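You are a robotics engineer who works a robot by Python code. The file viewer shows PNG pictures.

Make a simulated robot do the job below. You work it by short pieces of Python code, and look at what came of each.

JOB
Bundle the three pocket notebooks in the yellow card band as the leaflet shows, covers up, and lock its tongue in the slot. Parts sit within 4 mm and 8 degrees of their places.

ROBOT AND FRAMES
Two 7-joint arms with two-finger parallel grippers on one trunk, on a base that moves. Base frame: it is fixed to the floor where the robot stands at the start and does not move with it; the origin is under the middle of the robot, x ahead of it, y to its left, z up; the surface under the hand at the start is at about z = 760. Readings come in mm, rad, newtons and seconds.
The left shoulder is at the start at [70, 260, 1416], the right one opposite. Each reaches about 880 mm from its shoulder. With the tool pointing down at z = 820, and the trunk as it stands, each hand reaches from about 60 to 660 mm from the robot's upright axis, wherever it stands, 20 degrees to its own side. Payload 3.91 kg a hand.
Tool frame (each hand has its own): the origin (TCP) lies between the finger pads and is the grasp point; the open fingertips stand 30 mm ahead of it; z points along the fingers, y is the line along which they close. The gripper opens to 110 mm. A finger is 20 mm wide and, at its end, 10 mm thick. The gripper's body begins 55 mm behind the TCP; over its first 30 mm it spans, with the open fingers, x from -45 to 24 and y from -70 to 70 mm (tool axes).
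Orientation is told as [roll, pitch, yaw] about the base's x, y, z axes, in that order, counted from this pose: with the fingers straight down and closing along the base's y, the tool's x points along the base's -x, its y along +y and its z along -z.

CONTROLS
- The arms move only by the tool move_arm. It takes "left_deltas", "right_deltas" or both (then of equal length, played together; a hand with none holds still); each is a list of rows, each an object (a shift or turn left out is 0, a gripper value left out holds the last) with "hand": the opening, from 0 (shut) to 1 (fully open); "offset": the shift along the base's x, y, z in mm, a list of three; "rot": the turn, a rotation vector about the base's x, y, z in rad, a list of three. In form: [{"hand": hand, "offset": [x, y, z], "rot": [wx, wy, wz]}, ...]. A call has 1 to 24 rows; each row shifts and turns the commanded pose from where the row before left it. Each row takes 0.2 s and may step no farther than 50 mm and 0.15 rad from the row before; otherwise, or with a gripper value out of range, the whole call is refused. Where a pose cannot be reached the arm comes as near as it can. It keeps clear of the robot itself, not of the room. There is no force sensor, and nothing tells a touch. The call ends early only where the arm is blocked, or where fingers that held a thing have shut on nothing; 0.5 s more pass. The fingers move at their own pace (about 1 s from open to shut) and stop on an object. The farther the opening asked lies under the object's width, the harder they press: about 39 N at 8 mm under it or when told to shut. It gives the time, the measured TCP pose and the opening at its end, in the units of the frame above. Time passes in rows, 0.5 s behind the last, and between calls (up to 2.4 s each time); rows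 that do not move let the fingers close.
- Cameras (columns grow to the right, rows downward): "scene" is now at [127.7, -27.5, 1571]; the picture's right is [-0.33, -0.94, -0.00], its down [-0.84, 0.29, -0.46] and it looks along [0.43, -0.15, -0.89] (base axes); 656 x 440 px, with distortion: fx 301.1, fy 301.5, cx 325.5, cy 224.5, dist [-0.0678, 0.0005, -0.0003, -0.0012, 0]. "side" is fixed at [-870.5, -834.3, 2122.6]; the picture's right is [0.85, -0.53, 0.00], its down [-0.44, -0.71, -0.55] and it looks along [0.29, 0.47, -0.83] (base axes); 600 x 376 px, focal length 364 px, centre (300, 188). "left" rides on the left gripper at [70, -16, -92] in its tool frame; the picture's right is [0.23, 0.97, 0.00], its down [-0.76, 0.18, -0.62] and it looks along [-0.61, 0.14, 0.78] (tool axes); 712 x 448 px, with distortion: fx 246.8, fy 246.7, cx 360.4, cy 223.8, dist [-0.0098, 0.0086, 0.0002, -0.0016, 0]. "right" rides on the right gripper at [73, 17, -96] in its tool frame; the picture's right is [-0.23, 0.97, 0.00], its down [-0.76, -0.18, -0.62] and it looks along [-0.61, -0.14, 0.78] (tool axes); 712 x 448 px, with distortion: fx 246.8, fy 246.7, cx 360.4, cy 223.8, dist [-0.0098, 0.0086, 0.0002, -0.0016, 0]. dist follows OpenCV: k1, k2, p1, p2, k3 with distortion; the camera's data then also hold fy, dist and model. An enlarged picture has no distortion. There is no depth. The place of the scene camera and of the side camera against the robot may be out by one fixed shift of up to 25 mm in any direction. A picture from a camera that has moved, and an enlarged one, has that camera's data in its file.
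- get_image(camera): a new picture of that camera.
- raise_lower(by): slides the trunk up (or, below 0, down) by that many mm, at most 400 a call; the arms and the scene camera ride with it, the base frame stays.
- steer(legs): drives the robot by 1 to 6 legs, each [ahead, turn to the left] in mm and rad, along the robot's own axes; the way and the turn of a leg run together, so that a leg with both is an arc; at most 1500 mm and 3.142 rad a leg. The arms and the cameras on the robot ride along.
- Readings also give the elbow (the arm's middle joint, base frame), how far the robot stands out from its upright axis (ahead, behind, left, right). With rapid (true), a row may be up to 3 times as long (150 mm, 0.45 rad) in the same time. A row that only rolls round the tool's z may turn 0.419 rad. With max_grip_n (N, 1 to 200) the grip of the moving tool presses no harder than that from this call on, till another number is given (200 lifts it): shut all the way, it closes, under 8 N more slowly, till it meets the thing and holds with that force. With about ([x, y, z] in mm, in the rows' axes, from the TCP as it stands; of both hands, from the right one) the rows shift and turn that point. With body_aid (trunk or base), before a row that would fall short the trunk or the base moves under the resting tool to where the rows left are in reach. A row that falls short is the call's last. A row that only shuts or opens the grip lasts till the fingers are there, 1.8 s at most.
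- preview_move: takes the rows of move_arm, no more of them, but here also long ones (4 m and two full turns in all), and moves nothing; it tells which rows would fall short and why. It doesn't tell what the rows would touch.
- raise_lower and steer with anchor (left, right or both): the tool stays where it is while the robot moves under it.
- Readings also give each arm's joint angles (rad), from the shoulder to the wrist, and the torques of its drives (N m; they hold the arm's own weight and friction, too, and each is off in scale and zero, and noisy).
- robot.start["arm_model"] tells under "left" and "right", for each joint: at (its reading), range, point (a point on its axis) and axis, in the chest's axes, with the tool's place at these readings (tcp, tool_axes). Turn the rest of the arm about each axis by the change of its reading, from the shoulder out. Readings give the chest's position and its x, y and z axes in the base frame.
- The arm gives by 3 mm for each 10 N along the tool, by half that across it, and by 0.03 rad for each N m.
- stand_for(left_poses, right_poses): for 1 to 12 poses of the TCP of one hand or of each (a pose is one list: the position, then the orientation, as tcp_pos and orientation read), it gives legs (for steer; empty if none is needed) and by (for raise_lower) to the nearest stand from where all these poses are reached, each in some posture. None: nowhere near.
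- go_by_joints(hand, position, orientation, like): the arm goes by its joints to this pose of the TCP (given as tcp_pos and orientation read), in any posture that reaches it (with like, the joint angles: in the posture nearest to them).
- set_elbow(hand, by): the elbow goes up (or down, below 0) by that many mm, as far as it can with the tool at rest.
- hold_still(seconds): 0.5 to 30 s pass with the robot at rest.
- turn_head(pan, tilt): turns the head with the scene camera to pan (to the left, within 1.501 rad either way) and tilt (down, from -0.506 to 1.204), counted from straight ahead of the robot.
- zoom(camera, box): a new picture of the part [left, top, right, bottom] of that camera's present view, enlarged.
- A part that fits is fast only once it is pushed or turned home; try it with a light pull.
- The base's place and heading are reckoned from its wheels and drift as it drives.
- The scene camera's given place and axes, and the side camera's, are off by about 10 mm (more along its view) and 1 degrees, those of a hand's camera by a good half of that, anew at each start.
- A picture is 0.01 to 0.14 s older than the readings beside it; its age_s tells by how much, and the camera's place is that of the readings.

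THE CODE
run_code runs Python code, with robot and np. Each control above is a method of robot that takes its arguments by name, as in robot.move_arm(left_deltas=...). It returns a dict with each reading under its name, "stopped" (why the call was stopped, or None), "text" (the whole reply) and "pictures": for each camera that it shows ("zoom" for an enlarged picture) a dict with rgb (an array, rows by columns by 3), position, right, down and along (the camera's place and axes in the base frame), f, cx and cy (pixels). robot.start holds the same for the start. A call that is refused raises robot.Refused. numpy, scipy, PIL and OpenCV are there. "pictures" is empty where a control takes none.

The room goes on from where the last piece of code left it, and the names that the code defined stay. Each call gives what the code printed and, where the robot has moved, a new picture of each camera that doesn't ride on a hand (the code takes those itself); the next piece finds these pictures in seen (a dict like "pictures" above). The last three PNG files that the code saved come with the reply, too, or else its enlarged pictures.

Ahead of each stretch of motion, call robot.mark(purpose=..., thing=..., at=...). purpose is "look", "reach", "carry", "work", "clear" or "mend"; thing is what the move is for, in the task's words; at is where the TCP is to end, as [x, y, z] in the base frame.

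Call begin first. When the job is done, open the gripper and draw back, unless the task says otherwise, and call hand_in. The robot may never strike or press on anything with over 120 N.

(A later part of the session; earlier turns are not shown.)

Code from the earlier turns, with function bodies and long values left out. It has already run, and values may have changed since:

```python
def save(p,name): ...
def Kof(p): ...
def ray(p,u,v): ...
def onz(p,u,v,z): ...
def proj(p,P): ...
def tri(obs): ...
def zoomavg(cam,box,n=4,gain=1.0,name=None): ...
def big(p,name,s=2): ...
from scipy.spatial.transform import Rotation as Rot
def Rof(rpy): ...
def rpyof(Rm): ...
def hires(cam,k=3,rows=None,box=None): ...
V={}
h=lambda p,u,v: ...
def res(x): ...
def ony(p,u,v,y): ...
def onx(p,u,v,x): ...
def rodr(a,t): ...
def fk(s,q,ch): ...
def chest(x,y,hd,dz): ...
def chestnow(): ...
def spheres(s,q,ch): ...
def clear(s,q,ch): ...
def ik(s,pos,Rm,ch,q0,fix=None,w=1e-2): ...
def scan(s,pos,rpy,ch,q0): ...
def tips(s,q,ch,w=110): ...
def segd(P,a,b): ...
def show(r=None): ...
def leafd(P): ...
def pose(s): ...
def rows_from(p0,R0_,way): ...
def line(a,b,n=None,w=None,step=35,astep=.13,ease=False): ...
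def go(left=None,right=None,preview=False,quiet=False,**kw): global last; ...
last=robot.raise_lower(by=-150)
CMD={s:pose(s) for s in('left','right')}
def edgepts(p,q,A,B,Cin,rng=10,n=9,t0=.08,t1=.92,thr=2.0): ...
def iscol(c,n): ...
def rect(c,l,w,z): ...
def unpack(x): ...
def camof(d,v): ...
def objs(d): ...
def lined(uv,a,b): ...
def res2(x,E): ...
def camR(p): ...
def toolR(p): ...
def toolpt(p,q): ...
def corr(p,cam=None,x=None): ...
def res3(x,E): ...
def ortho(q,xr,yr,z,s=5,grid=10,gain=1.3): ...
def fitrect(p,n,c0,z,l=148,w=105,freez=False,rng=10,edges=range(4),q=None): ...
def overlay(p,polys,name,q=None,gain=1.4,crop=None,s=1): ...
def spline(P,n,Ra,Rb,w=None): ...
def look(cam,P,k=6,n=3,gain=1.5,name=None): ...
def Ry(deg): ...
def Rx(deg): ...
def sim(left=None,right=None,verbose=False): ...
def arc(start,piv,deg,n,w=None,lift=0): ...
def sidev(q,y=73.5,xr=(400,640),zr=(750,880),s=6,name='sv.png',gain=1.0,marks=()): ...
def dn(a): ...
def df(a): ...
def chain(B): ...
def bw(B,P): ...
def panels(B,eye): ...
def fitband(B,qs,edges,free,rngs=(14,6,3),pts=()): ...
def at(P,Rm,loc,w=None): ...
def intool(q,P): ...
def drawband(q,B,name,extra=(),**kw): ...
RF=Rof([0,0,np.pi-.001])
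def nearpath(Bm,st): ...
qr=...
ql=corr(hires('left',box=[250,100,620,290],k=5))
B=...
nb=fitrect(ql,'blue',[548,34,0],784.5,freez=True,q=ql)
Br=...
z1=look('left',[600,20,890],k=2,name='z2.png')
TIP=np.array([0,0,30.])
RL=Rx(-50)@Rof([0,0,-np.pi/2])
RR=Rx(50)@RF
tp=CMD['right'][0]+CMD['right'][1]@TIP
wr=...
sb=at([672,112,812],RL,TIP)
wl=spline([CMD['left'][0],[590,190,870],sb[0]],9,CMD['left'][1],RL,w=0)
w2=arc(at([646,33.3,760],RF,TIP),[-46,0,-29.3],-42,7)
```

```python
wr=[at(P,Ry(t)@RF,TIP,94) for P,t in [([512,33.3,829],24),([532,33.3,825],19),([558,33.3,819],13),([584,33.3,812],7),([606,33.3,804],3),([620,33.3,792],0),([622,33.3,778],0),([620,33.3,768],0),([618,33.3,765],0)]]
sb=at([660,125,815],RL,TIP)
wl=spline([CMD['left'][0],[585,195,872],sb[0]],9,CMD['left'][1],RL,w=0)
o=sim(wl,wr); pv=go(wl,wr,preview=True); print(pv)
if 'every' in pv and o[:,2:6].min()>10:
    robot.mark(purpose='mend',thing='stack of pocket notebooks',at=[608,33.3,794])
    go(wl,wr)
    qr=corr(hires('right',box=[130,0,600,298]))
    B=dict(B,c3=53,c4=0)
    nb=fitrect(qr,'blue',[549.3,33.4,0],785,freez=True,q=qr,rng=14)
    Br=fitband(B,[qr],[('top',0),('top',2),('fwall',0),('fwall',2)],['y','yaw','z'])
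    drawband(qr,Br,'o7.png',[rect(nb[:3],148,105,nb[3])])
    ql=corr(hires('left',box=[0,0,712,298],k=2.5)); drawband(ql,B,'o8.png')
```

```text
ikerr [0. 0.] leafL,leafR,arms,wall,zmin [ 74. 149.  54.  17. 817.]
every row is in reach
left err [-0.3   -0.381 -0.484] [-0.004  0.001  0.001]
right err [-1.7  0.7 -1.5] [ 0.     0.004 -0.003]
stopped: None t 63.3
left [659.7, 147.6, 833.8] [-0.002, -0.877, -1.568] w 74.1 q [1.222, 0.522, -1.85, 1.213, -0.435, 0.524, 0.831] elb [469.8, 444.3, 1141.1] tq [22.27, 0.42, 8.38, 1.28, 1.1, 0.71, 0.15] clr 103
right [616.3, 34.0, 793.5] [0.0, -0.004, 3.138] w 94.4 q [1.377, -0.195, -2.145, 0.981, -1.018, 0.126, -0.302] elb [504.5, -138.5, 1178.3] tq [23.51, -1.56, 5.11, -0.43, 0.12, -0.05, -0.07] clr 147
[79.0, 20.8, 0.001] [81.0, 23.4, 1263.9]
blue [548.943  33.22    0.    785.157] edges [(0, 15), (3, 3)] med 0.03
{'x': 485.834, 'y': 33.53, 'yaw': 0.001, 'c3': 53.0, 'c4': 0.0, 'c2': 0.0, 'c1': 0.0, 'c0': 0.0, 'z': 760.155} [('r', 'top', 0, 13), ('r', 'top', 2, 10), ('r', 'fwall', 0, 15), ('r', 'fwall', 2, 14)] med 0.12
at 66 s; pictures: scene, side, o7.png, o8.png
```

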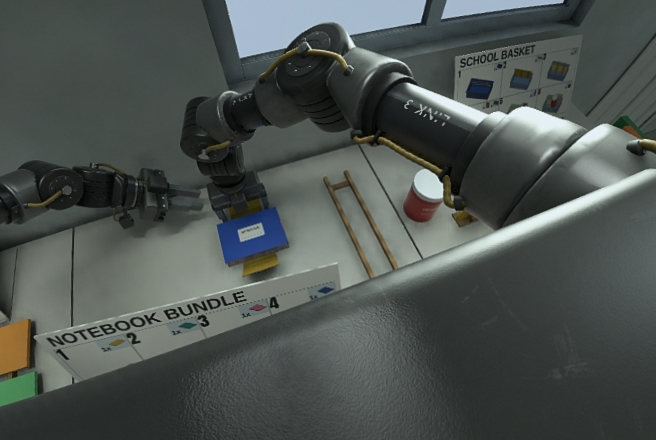

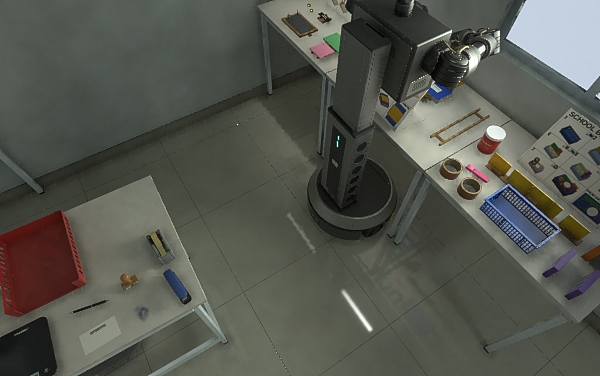

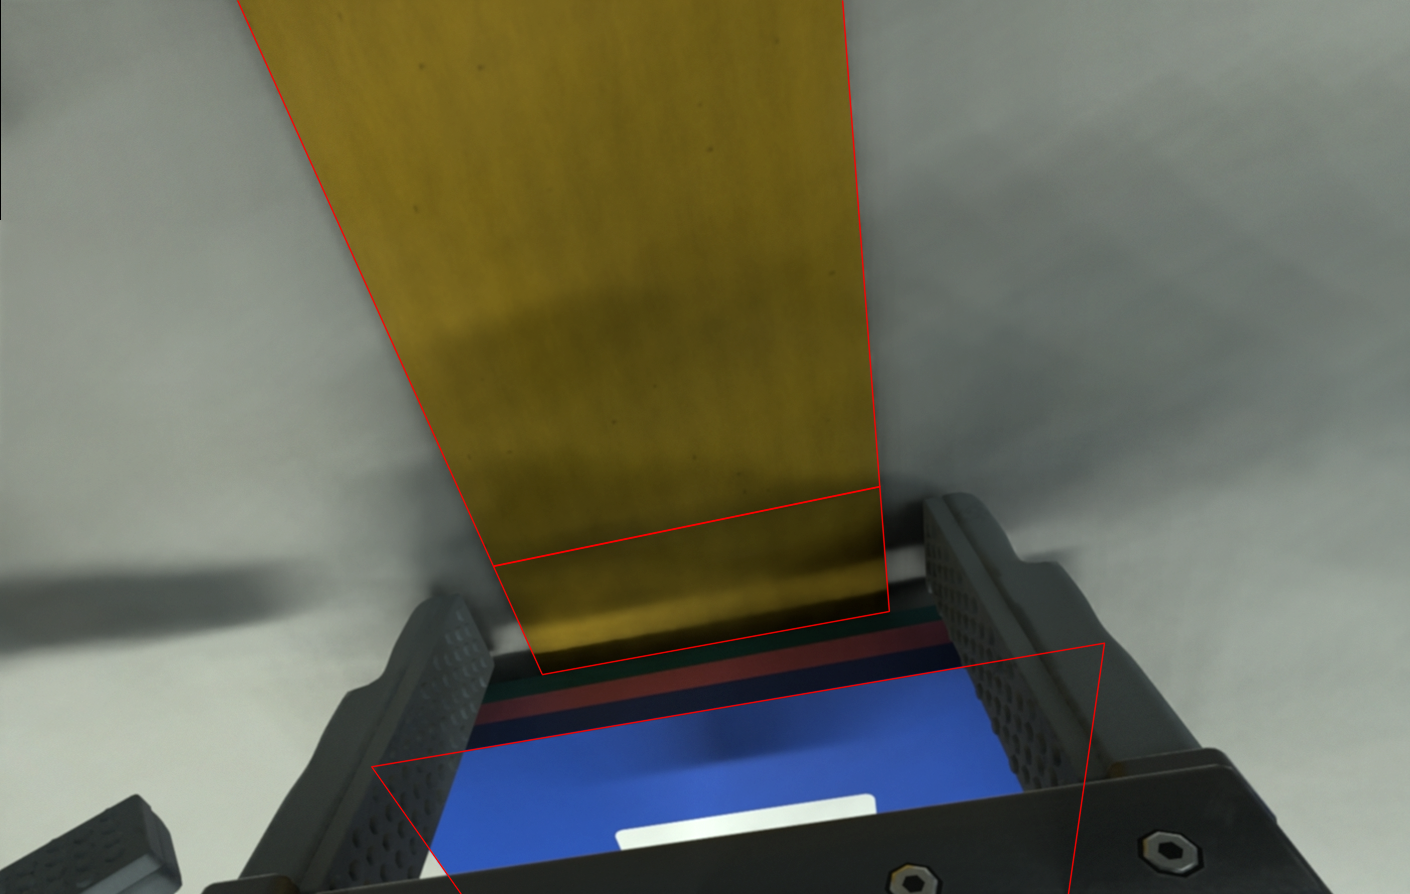

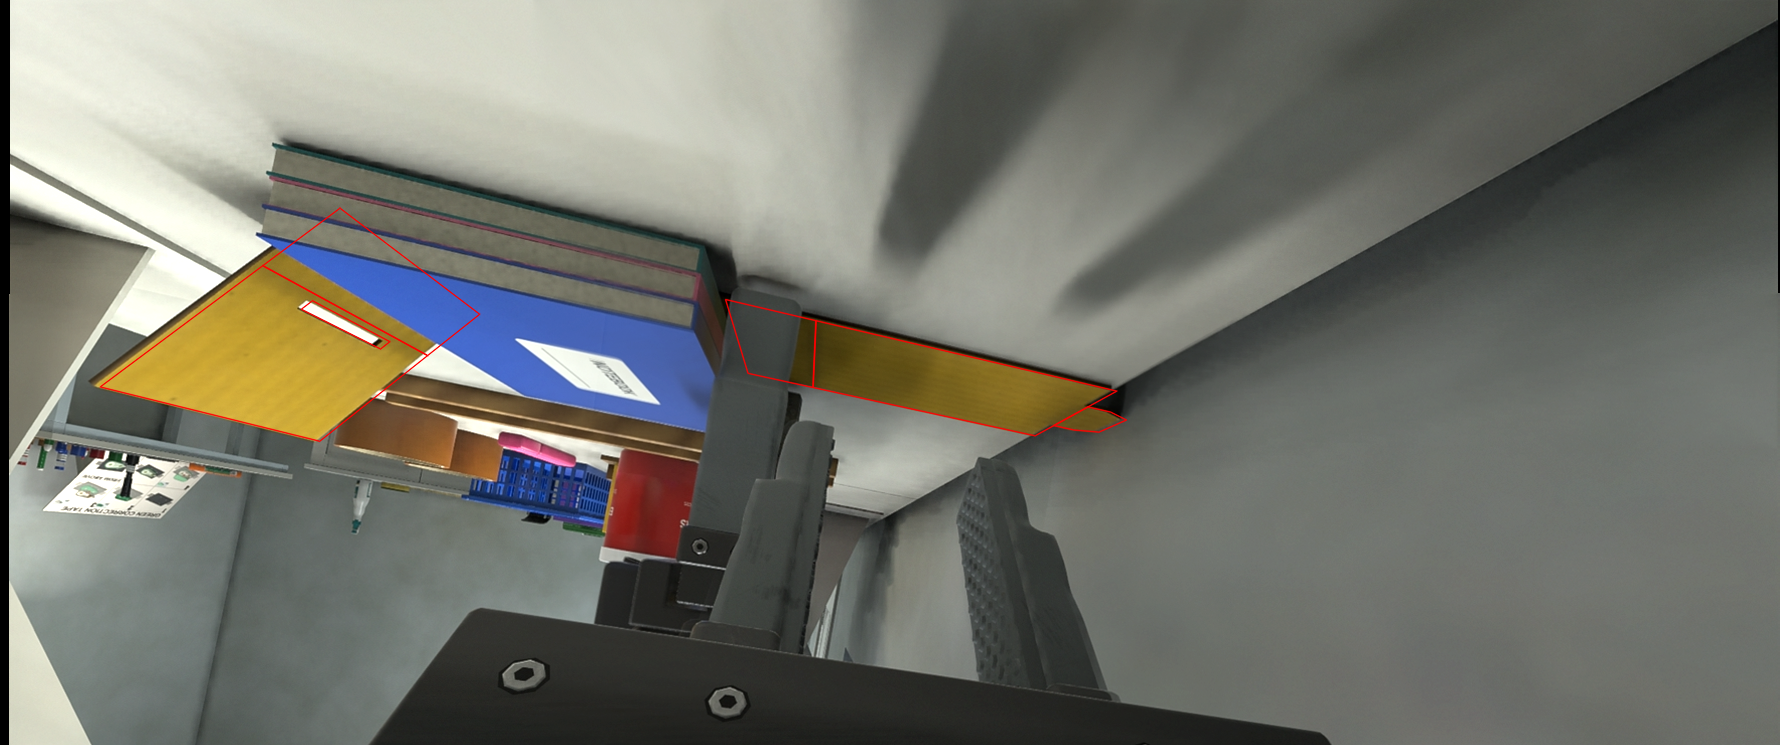

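```python
c=CMD['right'][0]
go(left=[(*CMD['left'],0)],right=[(c+[dx,0,0],RF,None) for dx in(-3.5,-5.5,-7,-8.4)],max_grip_n=20)
ql=corr(hires('left',box=[20,30,500,230],k=3.6))
B=fitband(B,[ql],[('flap',0),('flap',1),('flap',2),('top',0),('top',1),('top',2),('tongue',2)],['x','y','yaw','c3','z'])
nb=fitrect(ql,'blue',[545.5,33.4,0],785,freez=True,q=ql,rng=16); print('blue from c3',nb[0]-B['x'],nb[1]-B['y'])
drawband(ql,B,'o8.png',[rect(nb[:3],148,105,nb[3])])
sidev(ql,y=nb[1]+74,xr=(470,640),zr=(750,810),s=8,gain=1.4)
```

```text
left err [ 1.    -0.281 -0.284] [-0.     0.003 -0.   ]
right err [-1.1  0.4 -0.5] [ 0.     0.002 -0.003]
stopped: None t 68.8
left [661.0, 147.7, 834.0] [-0.004, -0.873, -1.568] w 0.2 q [1.222, 0.52, -1.848, 1.21, -0.442, 0.524, 0.829] elb [467.3, 442.6, 1140.7] tq [21.97, -0.13, 8.24, 1.74, 1.26, 0.66, 0.19] clr 102
right [608.5, 33.7, 794.5] [0.0, -0.002, 3.138] w 94.4 q [1.381, -0.18, -2.131, 1.035, -1.023, 0.096, -0.274] elb [506.0, -144.3, 1178.3] tq [22.59, -1.62, 5.31, 0.01, -0.14, 0.06, -0.04] clr 150
[79.0, 20.8, 0.001] [81.2, 23.3, 1264.0]
{'x': 484.263, 'y': 32.789, 'yaw': -0.002, 'c3': 52.908, 'c4': 0.0, 'c2': 0.0, 'c1': 0.0, 'c0': 0.0, 'z': 760.057} [('l', 'flap', 0, 15), ('l', 'flap', 1, 15), ('l', 'flap', 2, 15), ('l', 'top', 0, 15), ('l', 'top', 1, 10), ('l', 'top', 2, 15), ('l', 'tongue', 2, 15)] med 0.16
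blue [546.261  33.491  -0.002 785.084] edges [(0, 2), (1, 15), (2, 21), (3, 21)] med 0.04
blue from c3 61.997202687794186 0.7016429175531371
at 69 s; pictures: scene, side, o8.png, sv.png
```

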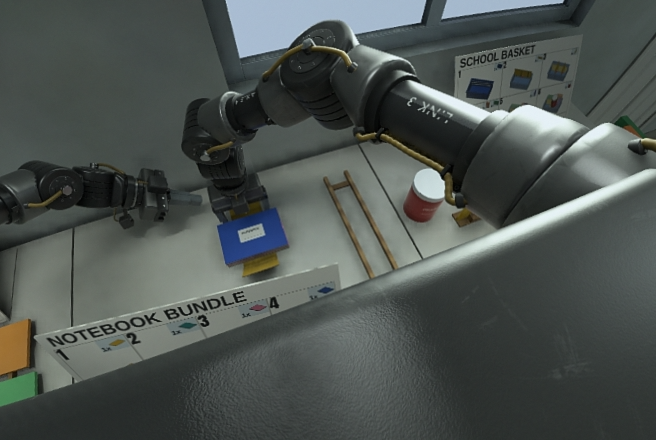

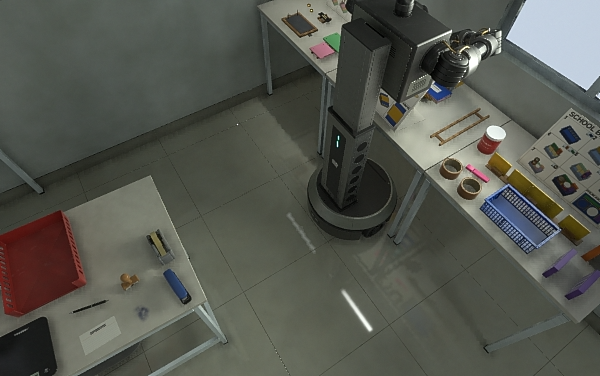

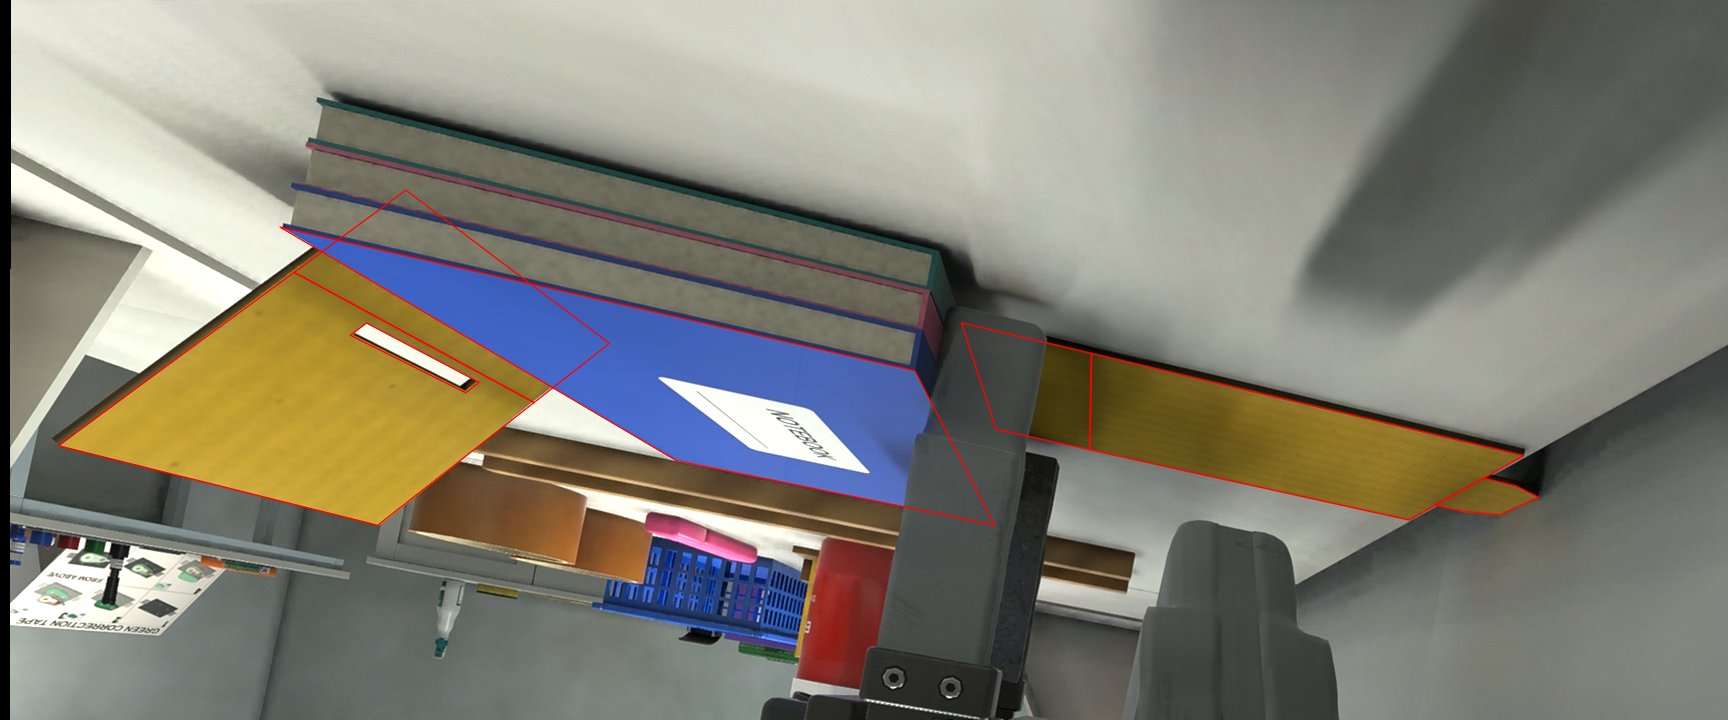

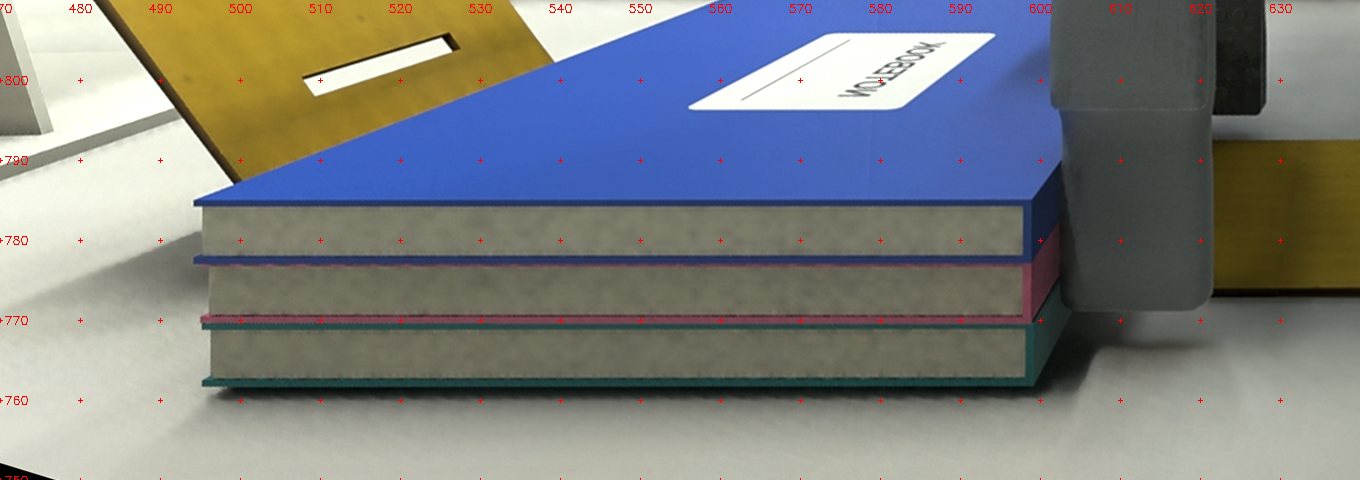

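```python
c=CMD['right'][0]; g=c+[33,-.4,-5.1]
robot.mark(purpose='reach',thing='tongue end of the yellow card band',at=[641,33.3,790])
go(right=[(c+[10,0,1],RF,92),(c+[25,0,1],RF,None),(g+[0,0,3.5],RF,None),(g+[0,0,1],RF,None),(g,RF,None)],quiet=True,max_grip_n=8)
qr=corr(hires('right',box=[130,0,600,298]))
Br=fitband(B,[qr],[('top',0),('top',2),('fwall',0),('fwall',2)],['y','yaw','z'])
print(qr['tcp'],'card top below tcp',qr['tcp'][2]-Br['z']-.75,'y',intool(qr,bw(Br,[157,0,0])))
nb=fitrect(qr,'blue',[546.3,33.4,0],Br['z']+24.7,q=qr,rng=14); print('spine dx',nb[0]+52.5-qr['tcp'][0])
if qr['tcp'][2]-Br['z']-.75<29.0 and abs(intool(qr,bw(Br,[157,0,0]))[0,1])<1.0:
    go(right=[(g,RF,66)])
z1=look('left',[641,73,770],k=3); sidev(z1,y=73.2,xr=(570,770),zr=(750,850),s=7)
```

```text
right err [-2.1 -1.2  1.3] [ 0.     0.002 -0.003]
{'x': 484.263, 'y': 31.429, 'yaw': 0.003, 'c3': 52.908, 'c4': 0.0, 'c2': 0.0, 'c1': 0.0, 'c0': 0.0, 'z': 761.803} [('r', 'top', 0, 15), ('r', 'top', 2, 14), ('r', 'fwall', 0, 15), ('r', 'fwall', 2, 15)] med 0.43
[640.5  31.7 791.2] card top below tcp 28.647215143987182 y [[ 0.839 -0.244 29.395]]
blue [546.102  33.4    -0.001 786.503] edges [(0, 19)] med 0.02
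spine dx -41.898155587503425
right err [-1.9 -0.7  1.3] [ 0.     0.001 -0.002]
stopped: None t 71.4
left [660.7, 147.6, 834.3] [-0.002, -0.873, -1.568] w 0.2 q [1.222, 0.52, -1.848, 1.21, -0.442, 0.524, 0.829] elb [467.3, 442.6, 1140.7] tq [22.27, 0.8, 8.82, 1.75, 1.23, 0.71, 0.14] clr 102
right [640.7, 32.2, 791.2] [0.0, -0.001, 3.139] w 79.2 q [1.354, -0.251, -2.194, 0.796, -1.007, 0.222, -0.391] elb [498.7, -118.9, 1170.2] tq [22.28, -1.78, 4.03, -0.87, 0.35, -0.24, -0.06] clr 134
[79.0, 20.8, 0.001] [79.5, 23.1, 1263.7]
at 71 s; pictures: scene, side, sv.png
```

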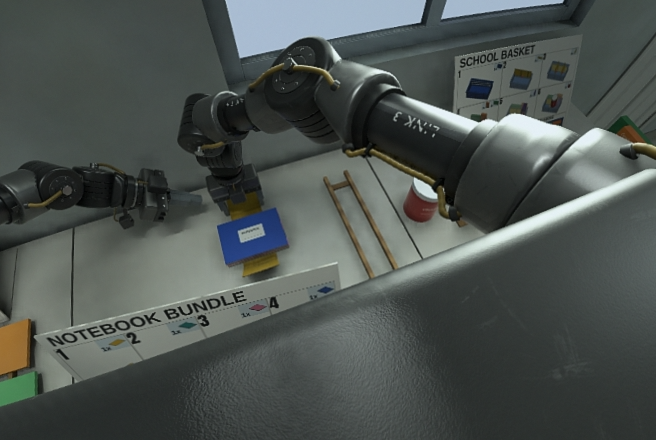

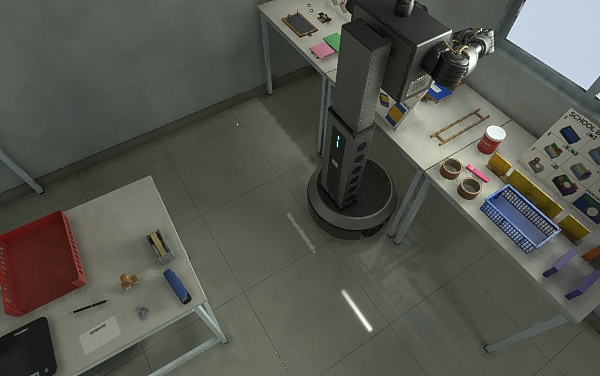

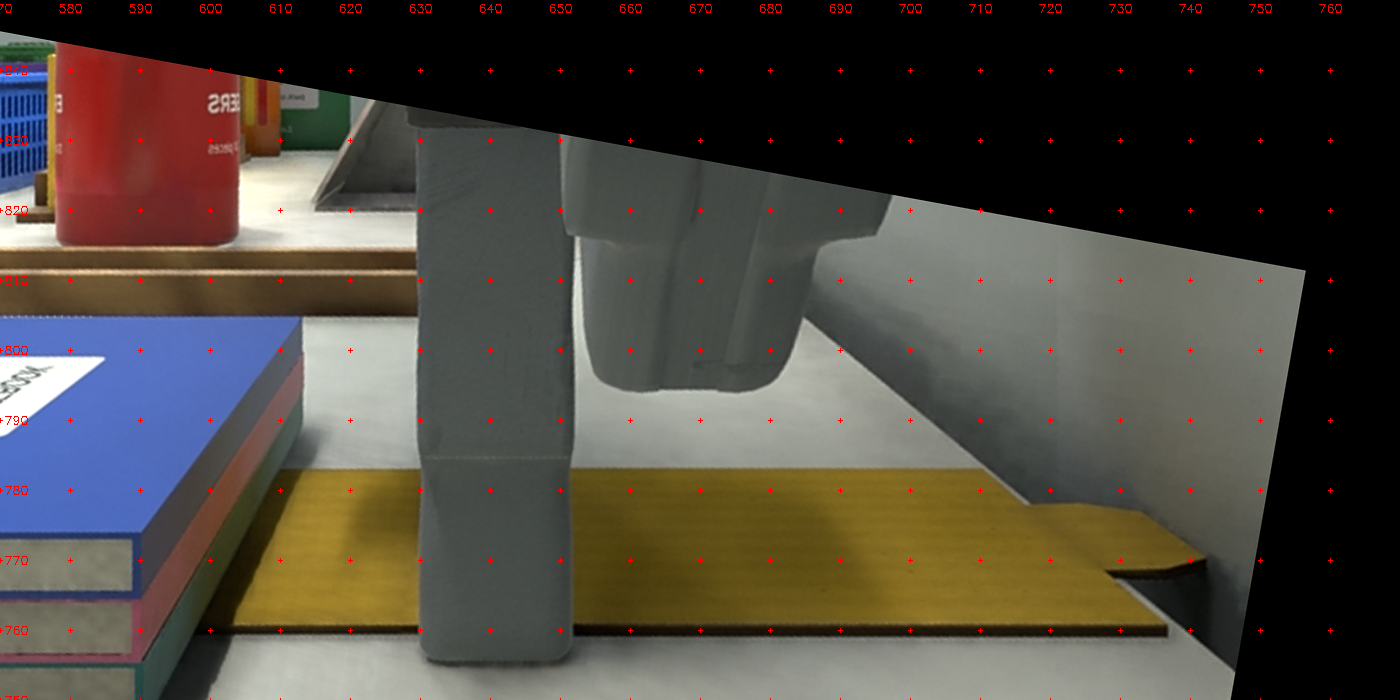

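```python
c=CMD['right'][0]+[0,0,.8]; c2w=c+[-42.5,0,-29.4]; loc=RF.T@np.array([-12.8,0,-29.4])
wr=[at(c2w+29.7*df(42*k),Ry(-56*k)@RF,loc) for k in np.arange(1,11)/10]
o=sim(right=wr); pv=go(right=wr,preview=True); print(pv)
if 'every' in pv and o[:,2:6].min()>10 and o[:,1].max()<1:
    robot.mark(purpose='work',thing='tongue end of the yellow card band',at=wr[-1][0].tolist())
    go(right=wr)
    ql=corr(hires('left',box=[20,30,500,290],k=3.6))
    B=fitband(dict(B,c2=42,c1=14),[ql],[('flap',0),('flap',1),('flap',2),('top',0),('top',2),('fwall',0),('fwall',2)],['x','y','yaw','c2','c1','z'],rngs=(25,14,6,3))
    nb=fitrect(ql,'blue',[B['x']+62,B['y']+.5,0],785,freez=True,q=ql,rng=16); print('blue from c3',nb[0]-B['x'],nb[1]-B['y'])
    drawband(ql,B,'o8.png',[rect(nb[:3],148,105,nb[3])])
    sidev(ql,y=B['y']+40,xr=(570,770),zr=(750,880),s=7,gain=1.4)
```

```text
ikerr [0. 0.] leafL,leafR,arms,wall,zmin [102.  50.  54.  16. 809.]
every row is in reach
right err [-1.355 -1.8    0.075] [ 0.     0.007 -0.002]
stopped: None t 73.9
left [660.5, 148.2, 835.7] [-0.004, -0.873, -1.568] w 0.2 q [1.223, 0.522, -1.847, 1.215, -0.442, 0.52, 0.831] elb [468.9, 448.7, 1139.9] tq [21.4, 0.13, 8.58, 1.98, 1.27, 0.7, 0.21] clr 104
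right [603.6, 31.1, 808.3] [-0.002, 0.97, 3.137] w 78.8 q [1.182, -0.14, -2.117, 1.449, -1.148, -1.292, 0.124] elb [487.2, -157.5, 1108.5] tq [19.5, -3.87, 6.2, 1.63, -0.17, -0.9, -0.14] clr 71
[79.0, 20.8, 0.001] [78.8, 23.8, 1264.6]
{'x': 482.577, 'y': 34.13, 'yaw': 0.029, 'c3': 52.908, 'c4': 0.0, 'c2': 40.734, 'c1': 9.935, 'c0': 0.0, 'z': 760.587} [('l', 'flap', 0, 12), ('l', 'flap', 1, 15), ('l', 'flap', 2, 15), ('l', 'top', 0, 3), ('l', 'fwall', 0, 10), ('l', 'fwall', 2, 3)] med 0.23
blue [543.88   32.733   0.001 785.796] edges [(0, 10), (1, 11), (2, 21), (3, 21)] med 0.19
blue from c3 61.30291913632561 -1.3975186595389104
at 74 s; pictures: scene, side, o8.png, sv.png
```

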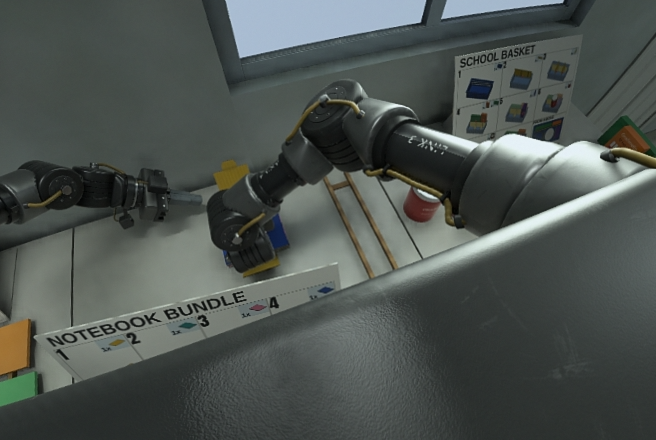

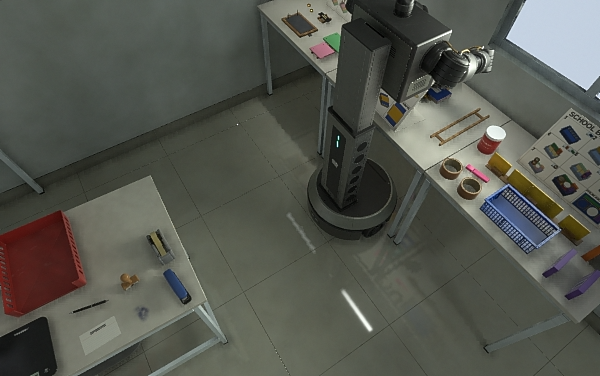

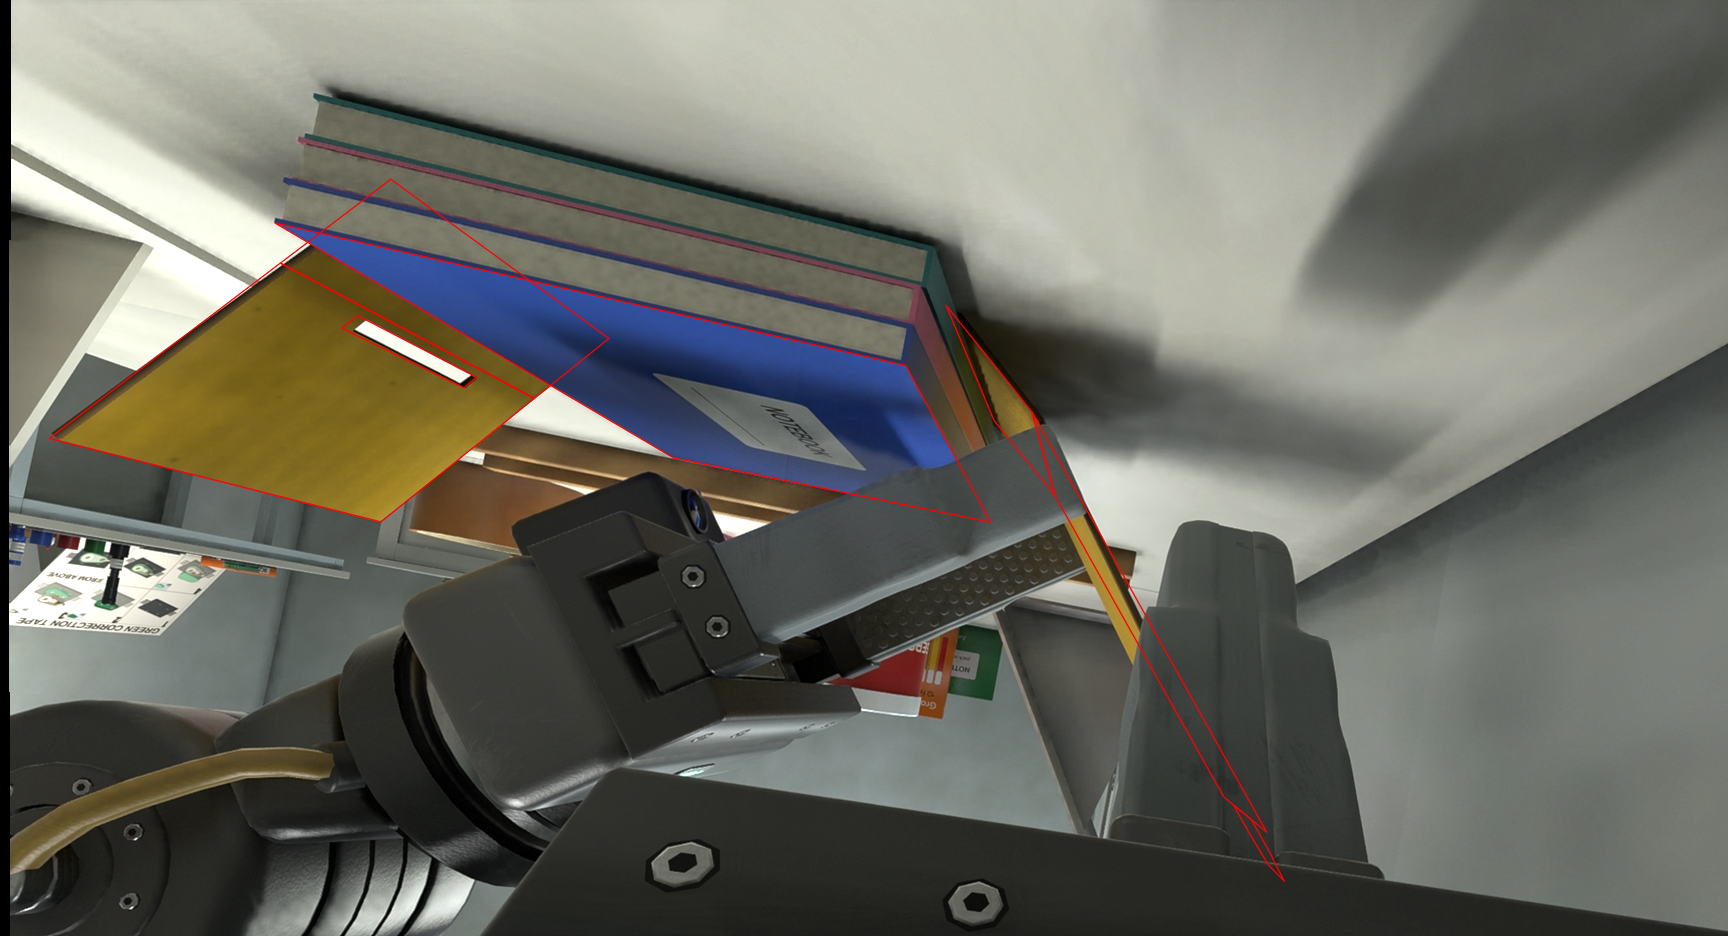

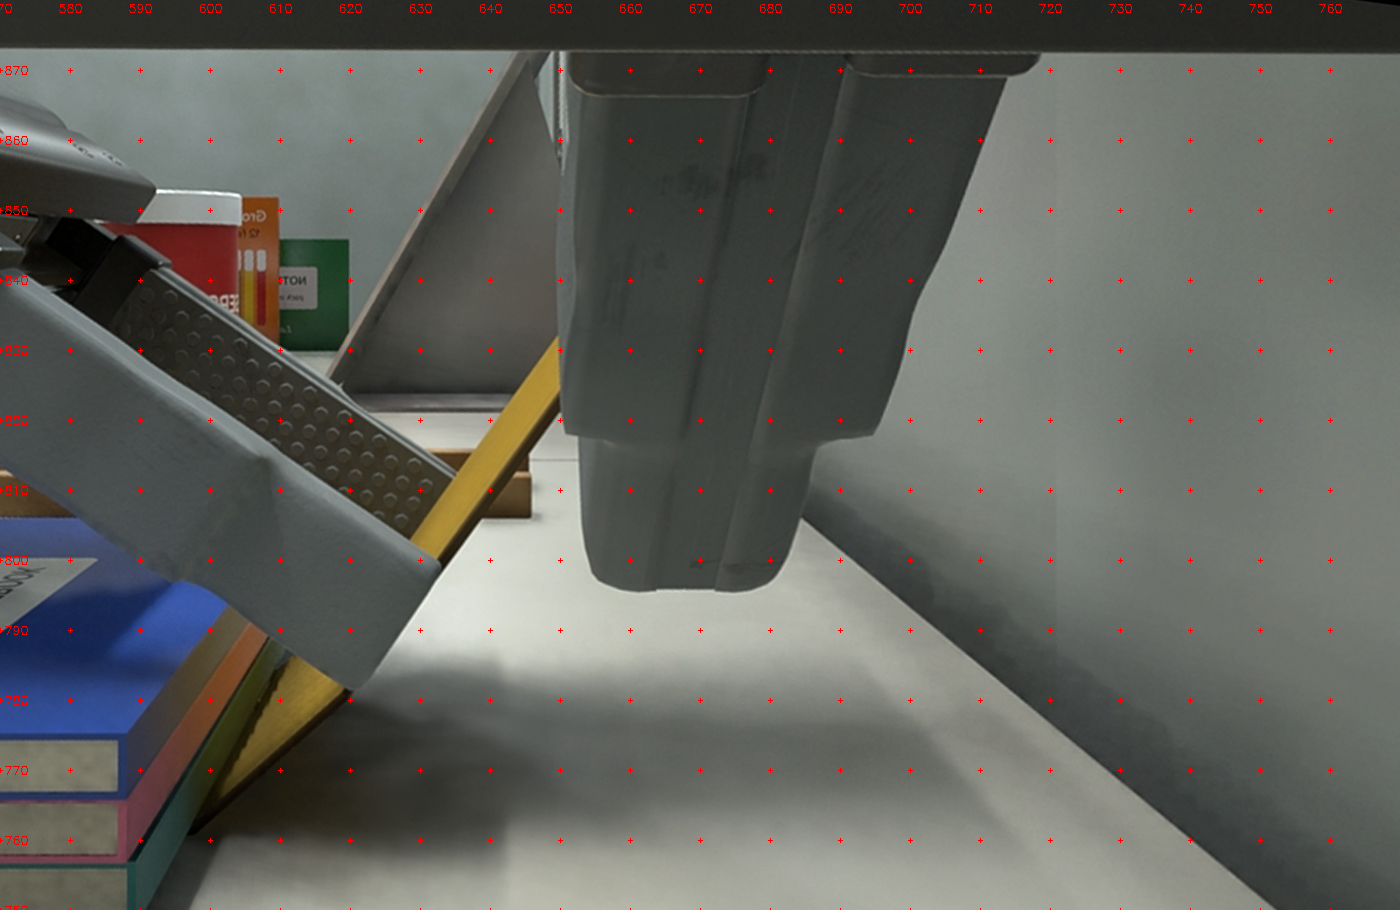

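```python
q=corr(V['R0']); o_,r_=ray(q,1615,770); ot=intool(q,o_)[0]; rt=r_@q['Rt']; print('body corner',ot+rt*(-55-ot[2])/rt[2])
wl=[at(P,RL,TIP) for P in([665,108,804],[669,85,796],[670,64,795],[670,55,795])]
sim(left=wl)
from scipy.spatial.transform import Slerp
Ra=CMD['right'][1]; t0=CMD['right'][0]+Ra@TIP; print(t0)
sl=Slerp([0,1],Rot.from_matrix([Ra,RR]))
st=[([620,33,798],0,None),([604,31,814],.04,None),([590,22,830],.13,40),([576,8,840],.23,0),([560,-8,844],.34,0),([542,-22,844],.45,0),([522,-34,842],.56,0),([500,-42,836],.67,0),([476,-45,826],.78,0),([452,-42,814],.89,0),([434,-33,802],.97,0),([427,-19,797],1,0),([427,-5,796],1,0)]
wr=[(*CMD['right'],92)]+[at(P,sl(k).as_matrix(),TIP,w) for P,k,w in st]
o=sim(wl,[CMD['right']]*4+wr,verbose=True); print(go(wl,[CMD['right']]*4+wr,preview=True))
```

```text
body corner [ 22.108  55.156 -55.   ]
ikerr [0. 0.] leafL,leafR,arms,wall,zmin [ 73.  71.  43.   7. 797.]
[629.826  32.9   791.449]
0 [  0.   0.  91.  72.  75.  12. 806.] [ 1.2   0.47 -1.85  1.15 -0.43  0.52  0.83] [ 1.19 -0.14 -2.13  1.44 -1.14 -1.29  0.12] (np.int64(22), np.int64(22))
1 [  0.   0.  80.  72.  59.   8. 798.] [ 1.19  0.41 -1.85  1.1  -0.42  0.52  0.84] [ 1.19 -0.14 -2.13  1.44 -1.14 -1.29  0.12] (np.int64(22), np.int64(22))
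2 [  0.   0.  75.  72.  46.   7. 797.] [ 1.18  0.37 -1.84  1.08 -0.42  0.5   0.85] [ 1.19 -0.14 -2.13  1.44 -1.14 -1.29  0.12] (np.int64(22), np.int64(22))
3 [  0.   0.  73.  72.  41.   7. 797.] [ 1.18  0.35 -1.84  1.08 -0.42  0.49  0.86] [ 1.19 -0.14 -2.13  1.44 -1.14 -1.29  0.12] (np.int64(22), np.int64(22))
4 [  0.   0.  73.  72.  41.   7. 797.] [ 1.18  0.35 -1.84  1.08 -0.42  0.49  0.86] [ 1.19 -0.14 -2.13  1.44 -1.14 -1.29  0.12] (np.int64(22), np.int64(22))
5 [  0.   0.  73.  63.  48.   7. 797.] [ 1.18  0.35 -1.84  1.08 -0.42  0.49  0.86] [ 1.16 -0.14 -2.07  1.47 -1.27 -1.33  0.2 ] (np.int64(22), np.int64(22))
6 [  0.   0.  73.  52.  62.   7. 797.] [ 1.18  0.35 -1.84  1.08 -0.42  0.49  0.86] [ 1.13 -0.09 -1.95  1.57 -1.47 -1.37  0.31] (np.int64(22), np.int64(22))
7 [  0.   0.  73.  40.  82.   7. 797.] [ 1.18  0.35 -1.84  1.08 -0.42  0.49  0.86] [ 1.2  -0.02 -1.94  1.75 -1.43 -1.29  0.32] (np.int64(22), np.int64(22))
8 [  0.   0.  73.  34. 106.   7. 797.] [ 1.18  0.35 -1.84  1.08 -0.42  0.49  0.86] [ 1.25  0.13 -1.93  1.91 -1.17 -1.22  0.11] (np.int64(22), np.int64(22))
9 [  0.   0.  73.  37. 133.   7. 797.] [ 1.18  0.35 -1.84  1.08 -0.42  0.49  0.86] [ 1.25  0.31 -1.91  2.03 -0.82 -1.13 -0.23] (np.int64(22), np.int64(22))
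10 [  0.   0.  73.  42. 159.   7. 797.] [ 1.18  0.35 -1.84  1.08 -0.42  0.49  0.86] [ 1.23  0.46 -1.91  2.1  -0.59 -1.   -0.45] (np.int64(22), np.int64(22))
11 [  0.   0.  73.  53. 183.   7. 797.] [ 1.18  0.35 -1.84  1.08 -0.42  0.49  0.86] [ 1.2   0.57 -1.9   2.13 -0.47 -0.83 -0.58] (np.int64(22), np.int64(22))
12 [  0.   0.  73.  69. 203.   7. 797.] [ 1.18  0.35 -1.84  1.08 -0.42  0.49  0.86] [ 1.16  0.66 -1.9   2.13 -0.39 -0.66 -0.65] (np.int64(22), np.int64(22))
13 [  0.   0.  73.  84. 219.   7. 797.] [ 1.18  0.35 -1.84  1.08 -0.42  0.49  0.86] [ 1.12  0.71 -1.9   2.11 -0.33 -0.48 -0.7 ] (np.int64(22), np.int64(22))
14 [  0.   0.  73.  96. 229.   7. 797.] [ 1.18  0.35 -1.84  1.08 -0.42  0.49  0.86] [ 1.07  0.74 -1.91  2.06 -0.29 -0.31 -0.73] (np.int64(22), np.int64(22))
15 [  0.   0.  73.  95. 232.   7. 797.] [ 1.18  0.35 -1.84  1.08 -0.42  0.49  0.86] [ 1.03  0.73 -1.91  2.01 -0.26 -0.2  -0.75] (np.int64(22), np.int64(22))
16 [  0.   0.  73.  94. 225.   7. 797.] [ 1.18  0.35 -1.84  1.08 -0.42  0.49  0.86] [ 1.01  0.69 -1.91  1.98 -0.25 -0.17 -0.74] (np.int64(22), np.int64(22))
17 [  0.   0.  73.  93. 215.   7. 797.] [ 1.18  0.35 -1.84  1.08 -0.42  0.49  0.86] [ 0.99  0.66 -1.89  1.97 -0.26 -0.19 -0.73] (np.int64(22), np.int64(22))
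ikerr [0. 0.] leafL,leafR,arms,wall,zmin [ 73.  34.  41.   7. 797.]
every row is in reach
at 74 s; pictures: scene, side
```

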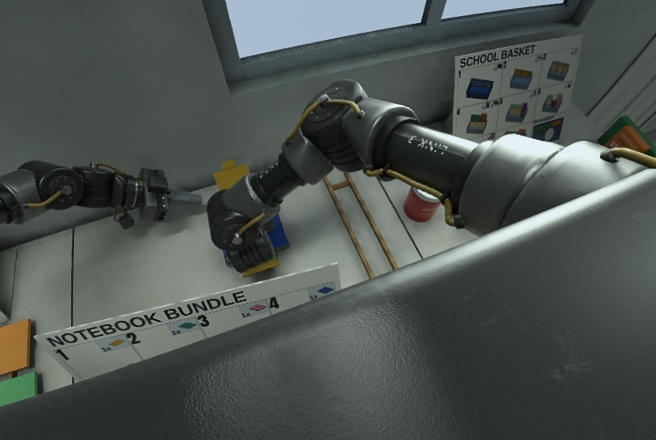

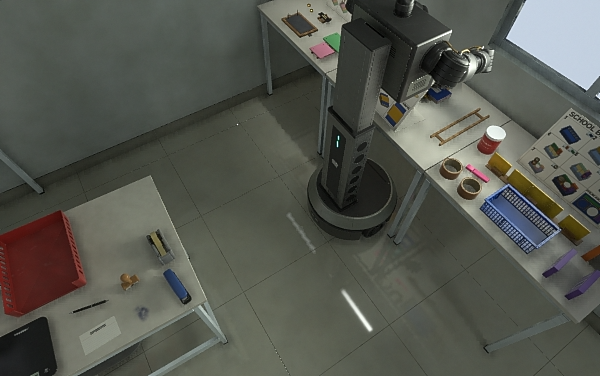

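```python
robot.mark(purpose='reach',thing='tongue end of the yellow card band',at=wl[-1][0].tolist())
go(left=wl,quiet=True)
CMD['right']=(CMD['right'][0]+[-1.2,-.6,0],CMD['right'][1])
st=[([620,33,798],0.0,None),([610,31,811],.05,None),([604,24,826],.14,0),([596,10,838],.25,0),([584,-6,843],.36,0),([566,-20,844],.47,0),([542,-33,842],.58,0),([514,-42,836],.69,0),([484,-45,826],.8,0),([456,-42,814],.9,0),([435,-33,802],.97,0),([427,-19,797],1,0),([427,-5,796],1,0)]
wr=[(*CMD['right'],92)]+[at(P,sl(k).as_matrix(),TIP,w) for P,k,w in st]
o=sim(right=wr); pv=go(right=wr,preview=True); print(pv)
if not last['stopped'] and 'every' in pv and o[:,3].min()>25:
    robot.mark(purpose='reach',thing='slotted end of the yellow card band',at=wr[-1][0].tolist())
    go(right=wr,max_grip_n=40)
    def both(kl=3,kr=3):
        global ql,qr
        ql=corr(hires('left',box=[20,30,560,295],k=kl)); qr=corr(hires('right',box=[60,0,600,298],k=kr))
    both()
    B=dict(B,x=483,y=32.7,yaw=0,c2=40,c1=12,z=760.4)
    drawband(ql,B,'o7.png'); drawband(qr,B,'o8.png')
```

```text
left err [0.6   0.319 1.416] [-0.     0.003 -0.   ]
ikerr [0. 0.] leafL,leafR,arms,wall,zmin [ 73.  55.  43.   7. 798.]
every row is in reach
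right err [-0.9    1.681 -1.184] [-0.001  0.002  0.   ]
stopped: None t 78.5
left [671.0, 78.7, 814.8] [-0.004, -0.873, -1.568] w 0.2 q [1.176, 0.351, -1.822, 1.072, -0.44, 0.49, 0.848] elb [485.3, 381.4, 1114.7] tq [22.18, -1.11, 8.68, 3.13, 1.31, 0.78, 0.06] clr 73
right [426.1, -26.3, 814.1] [-0.872, -0.003, 3.141] w 0.0 q [1.133, 0.599, -2.131, 1.972, -0.077, -0.19, -0.668] elb [438.5, -427.8, 1113.3] tq [16.32, 2.28, 6.04, 5.37, 1.35, 0.3, -0.06] clr 94
[79.0, 20.8, 0.001] [79.8, 23.4, 1265.5]
at 79 s; pictures: scene, side, o7.png, o8.png
```

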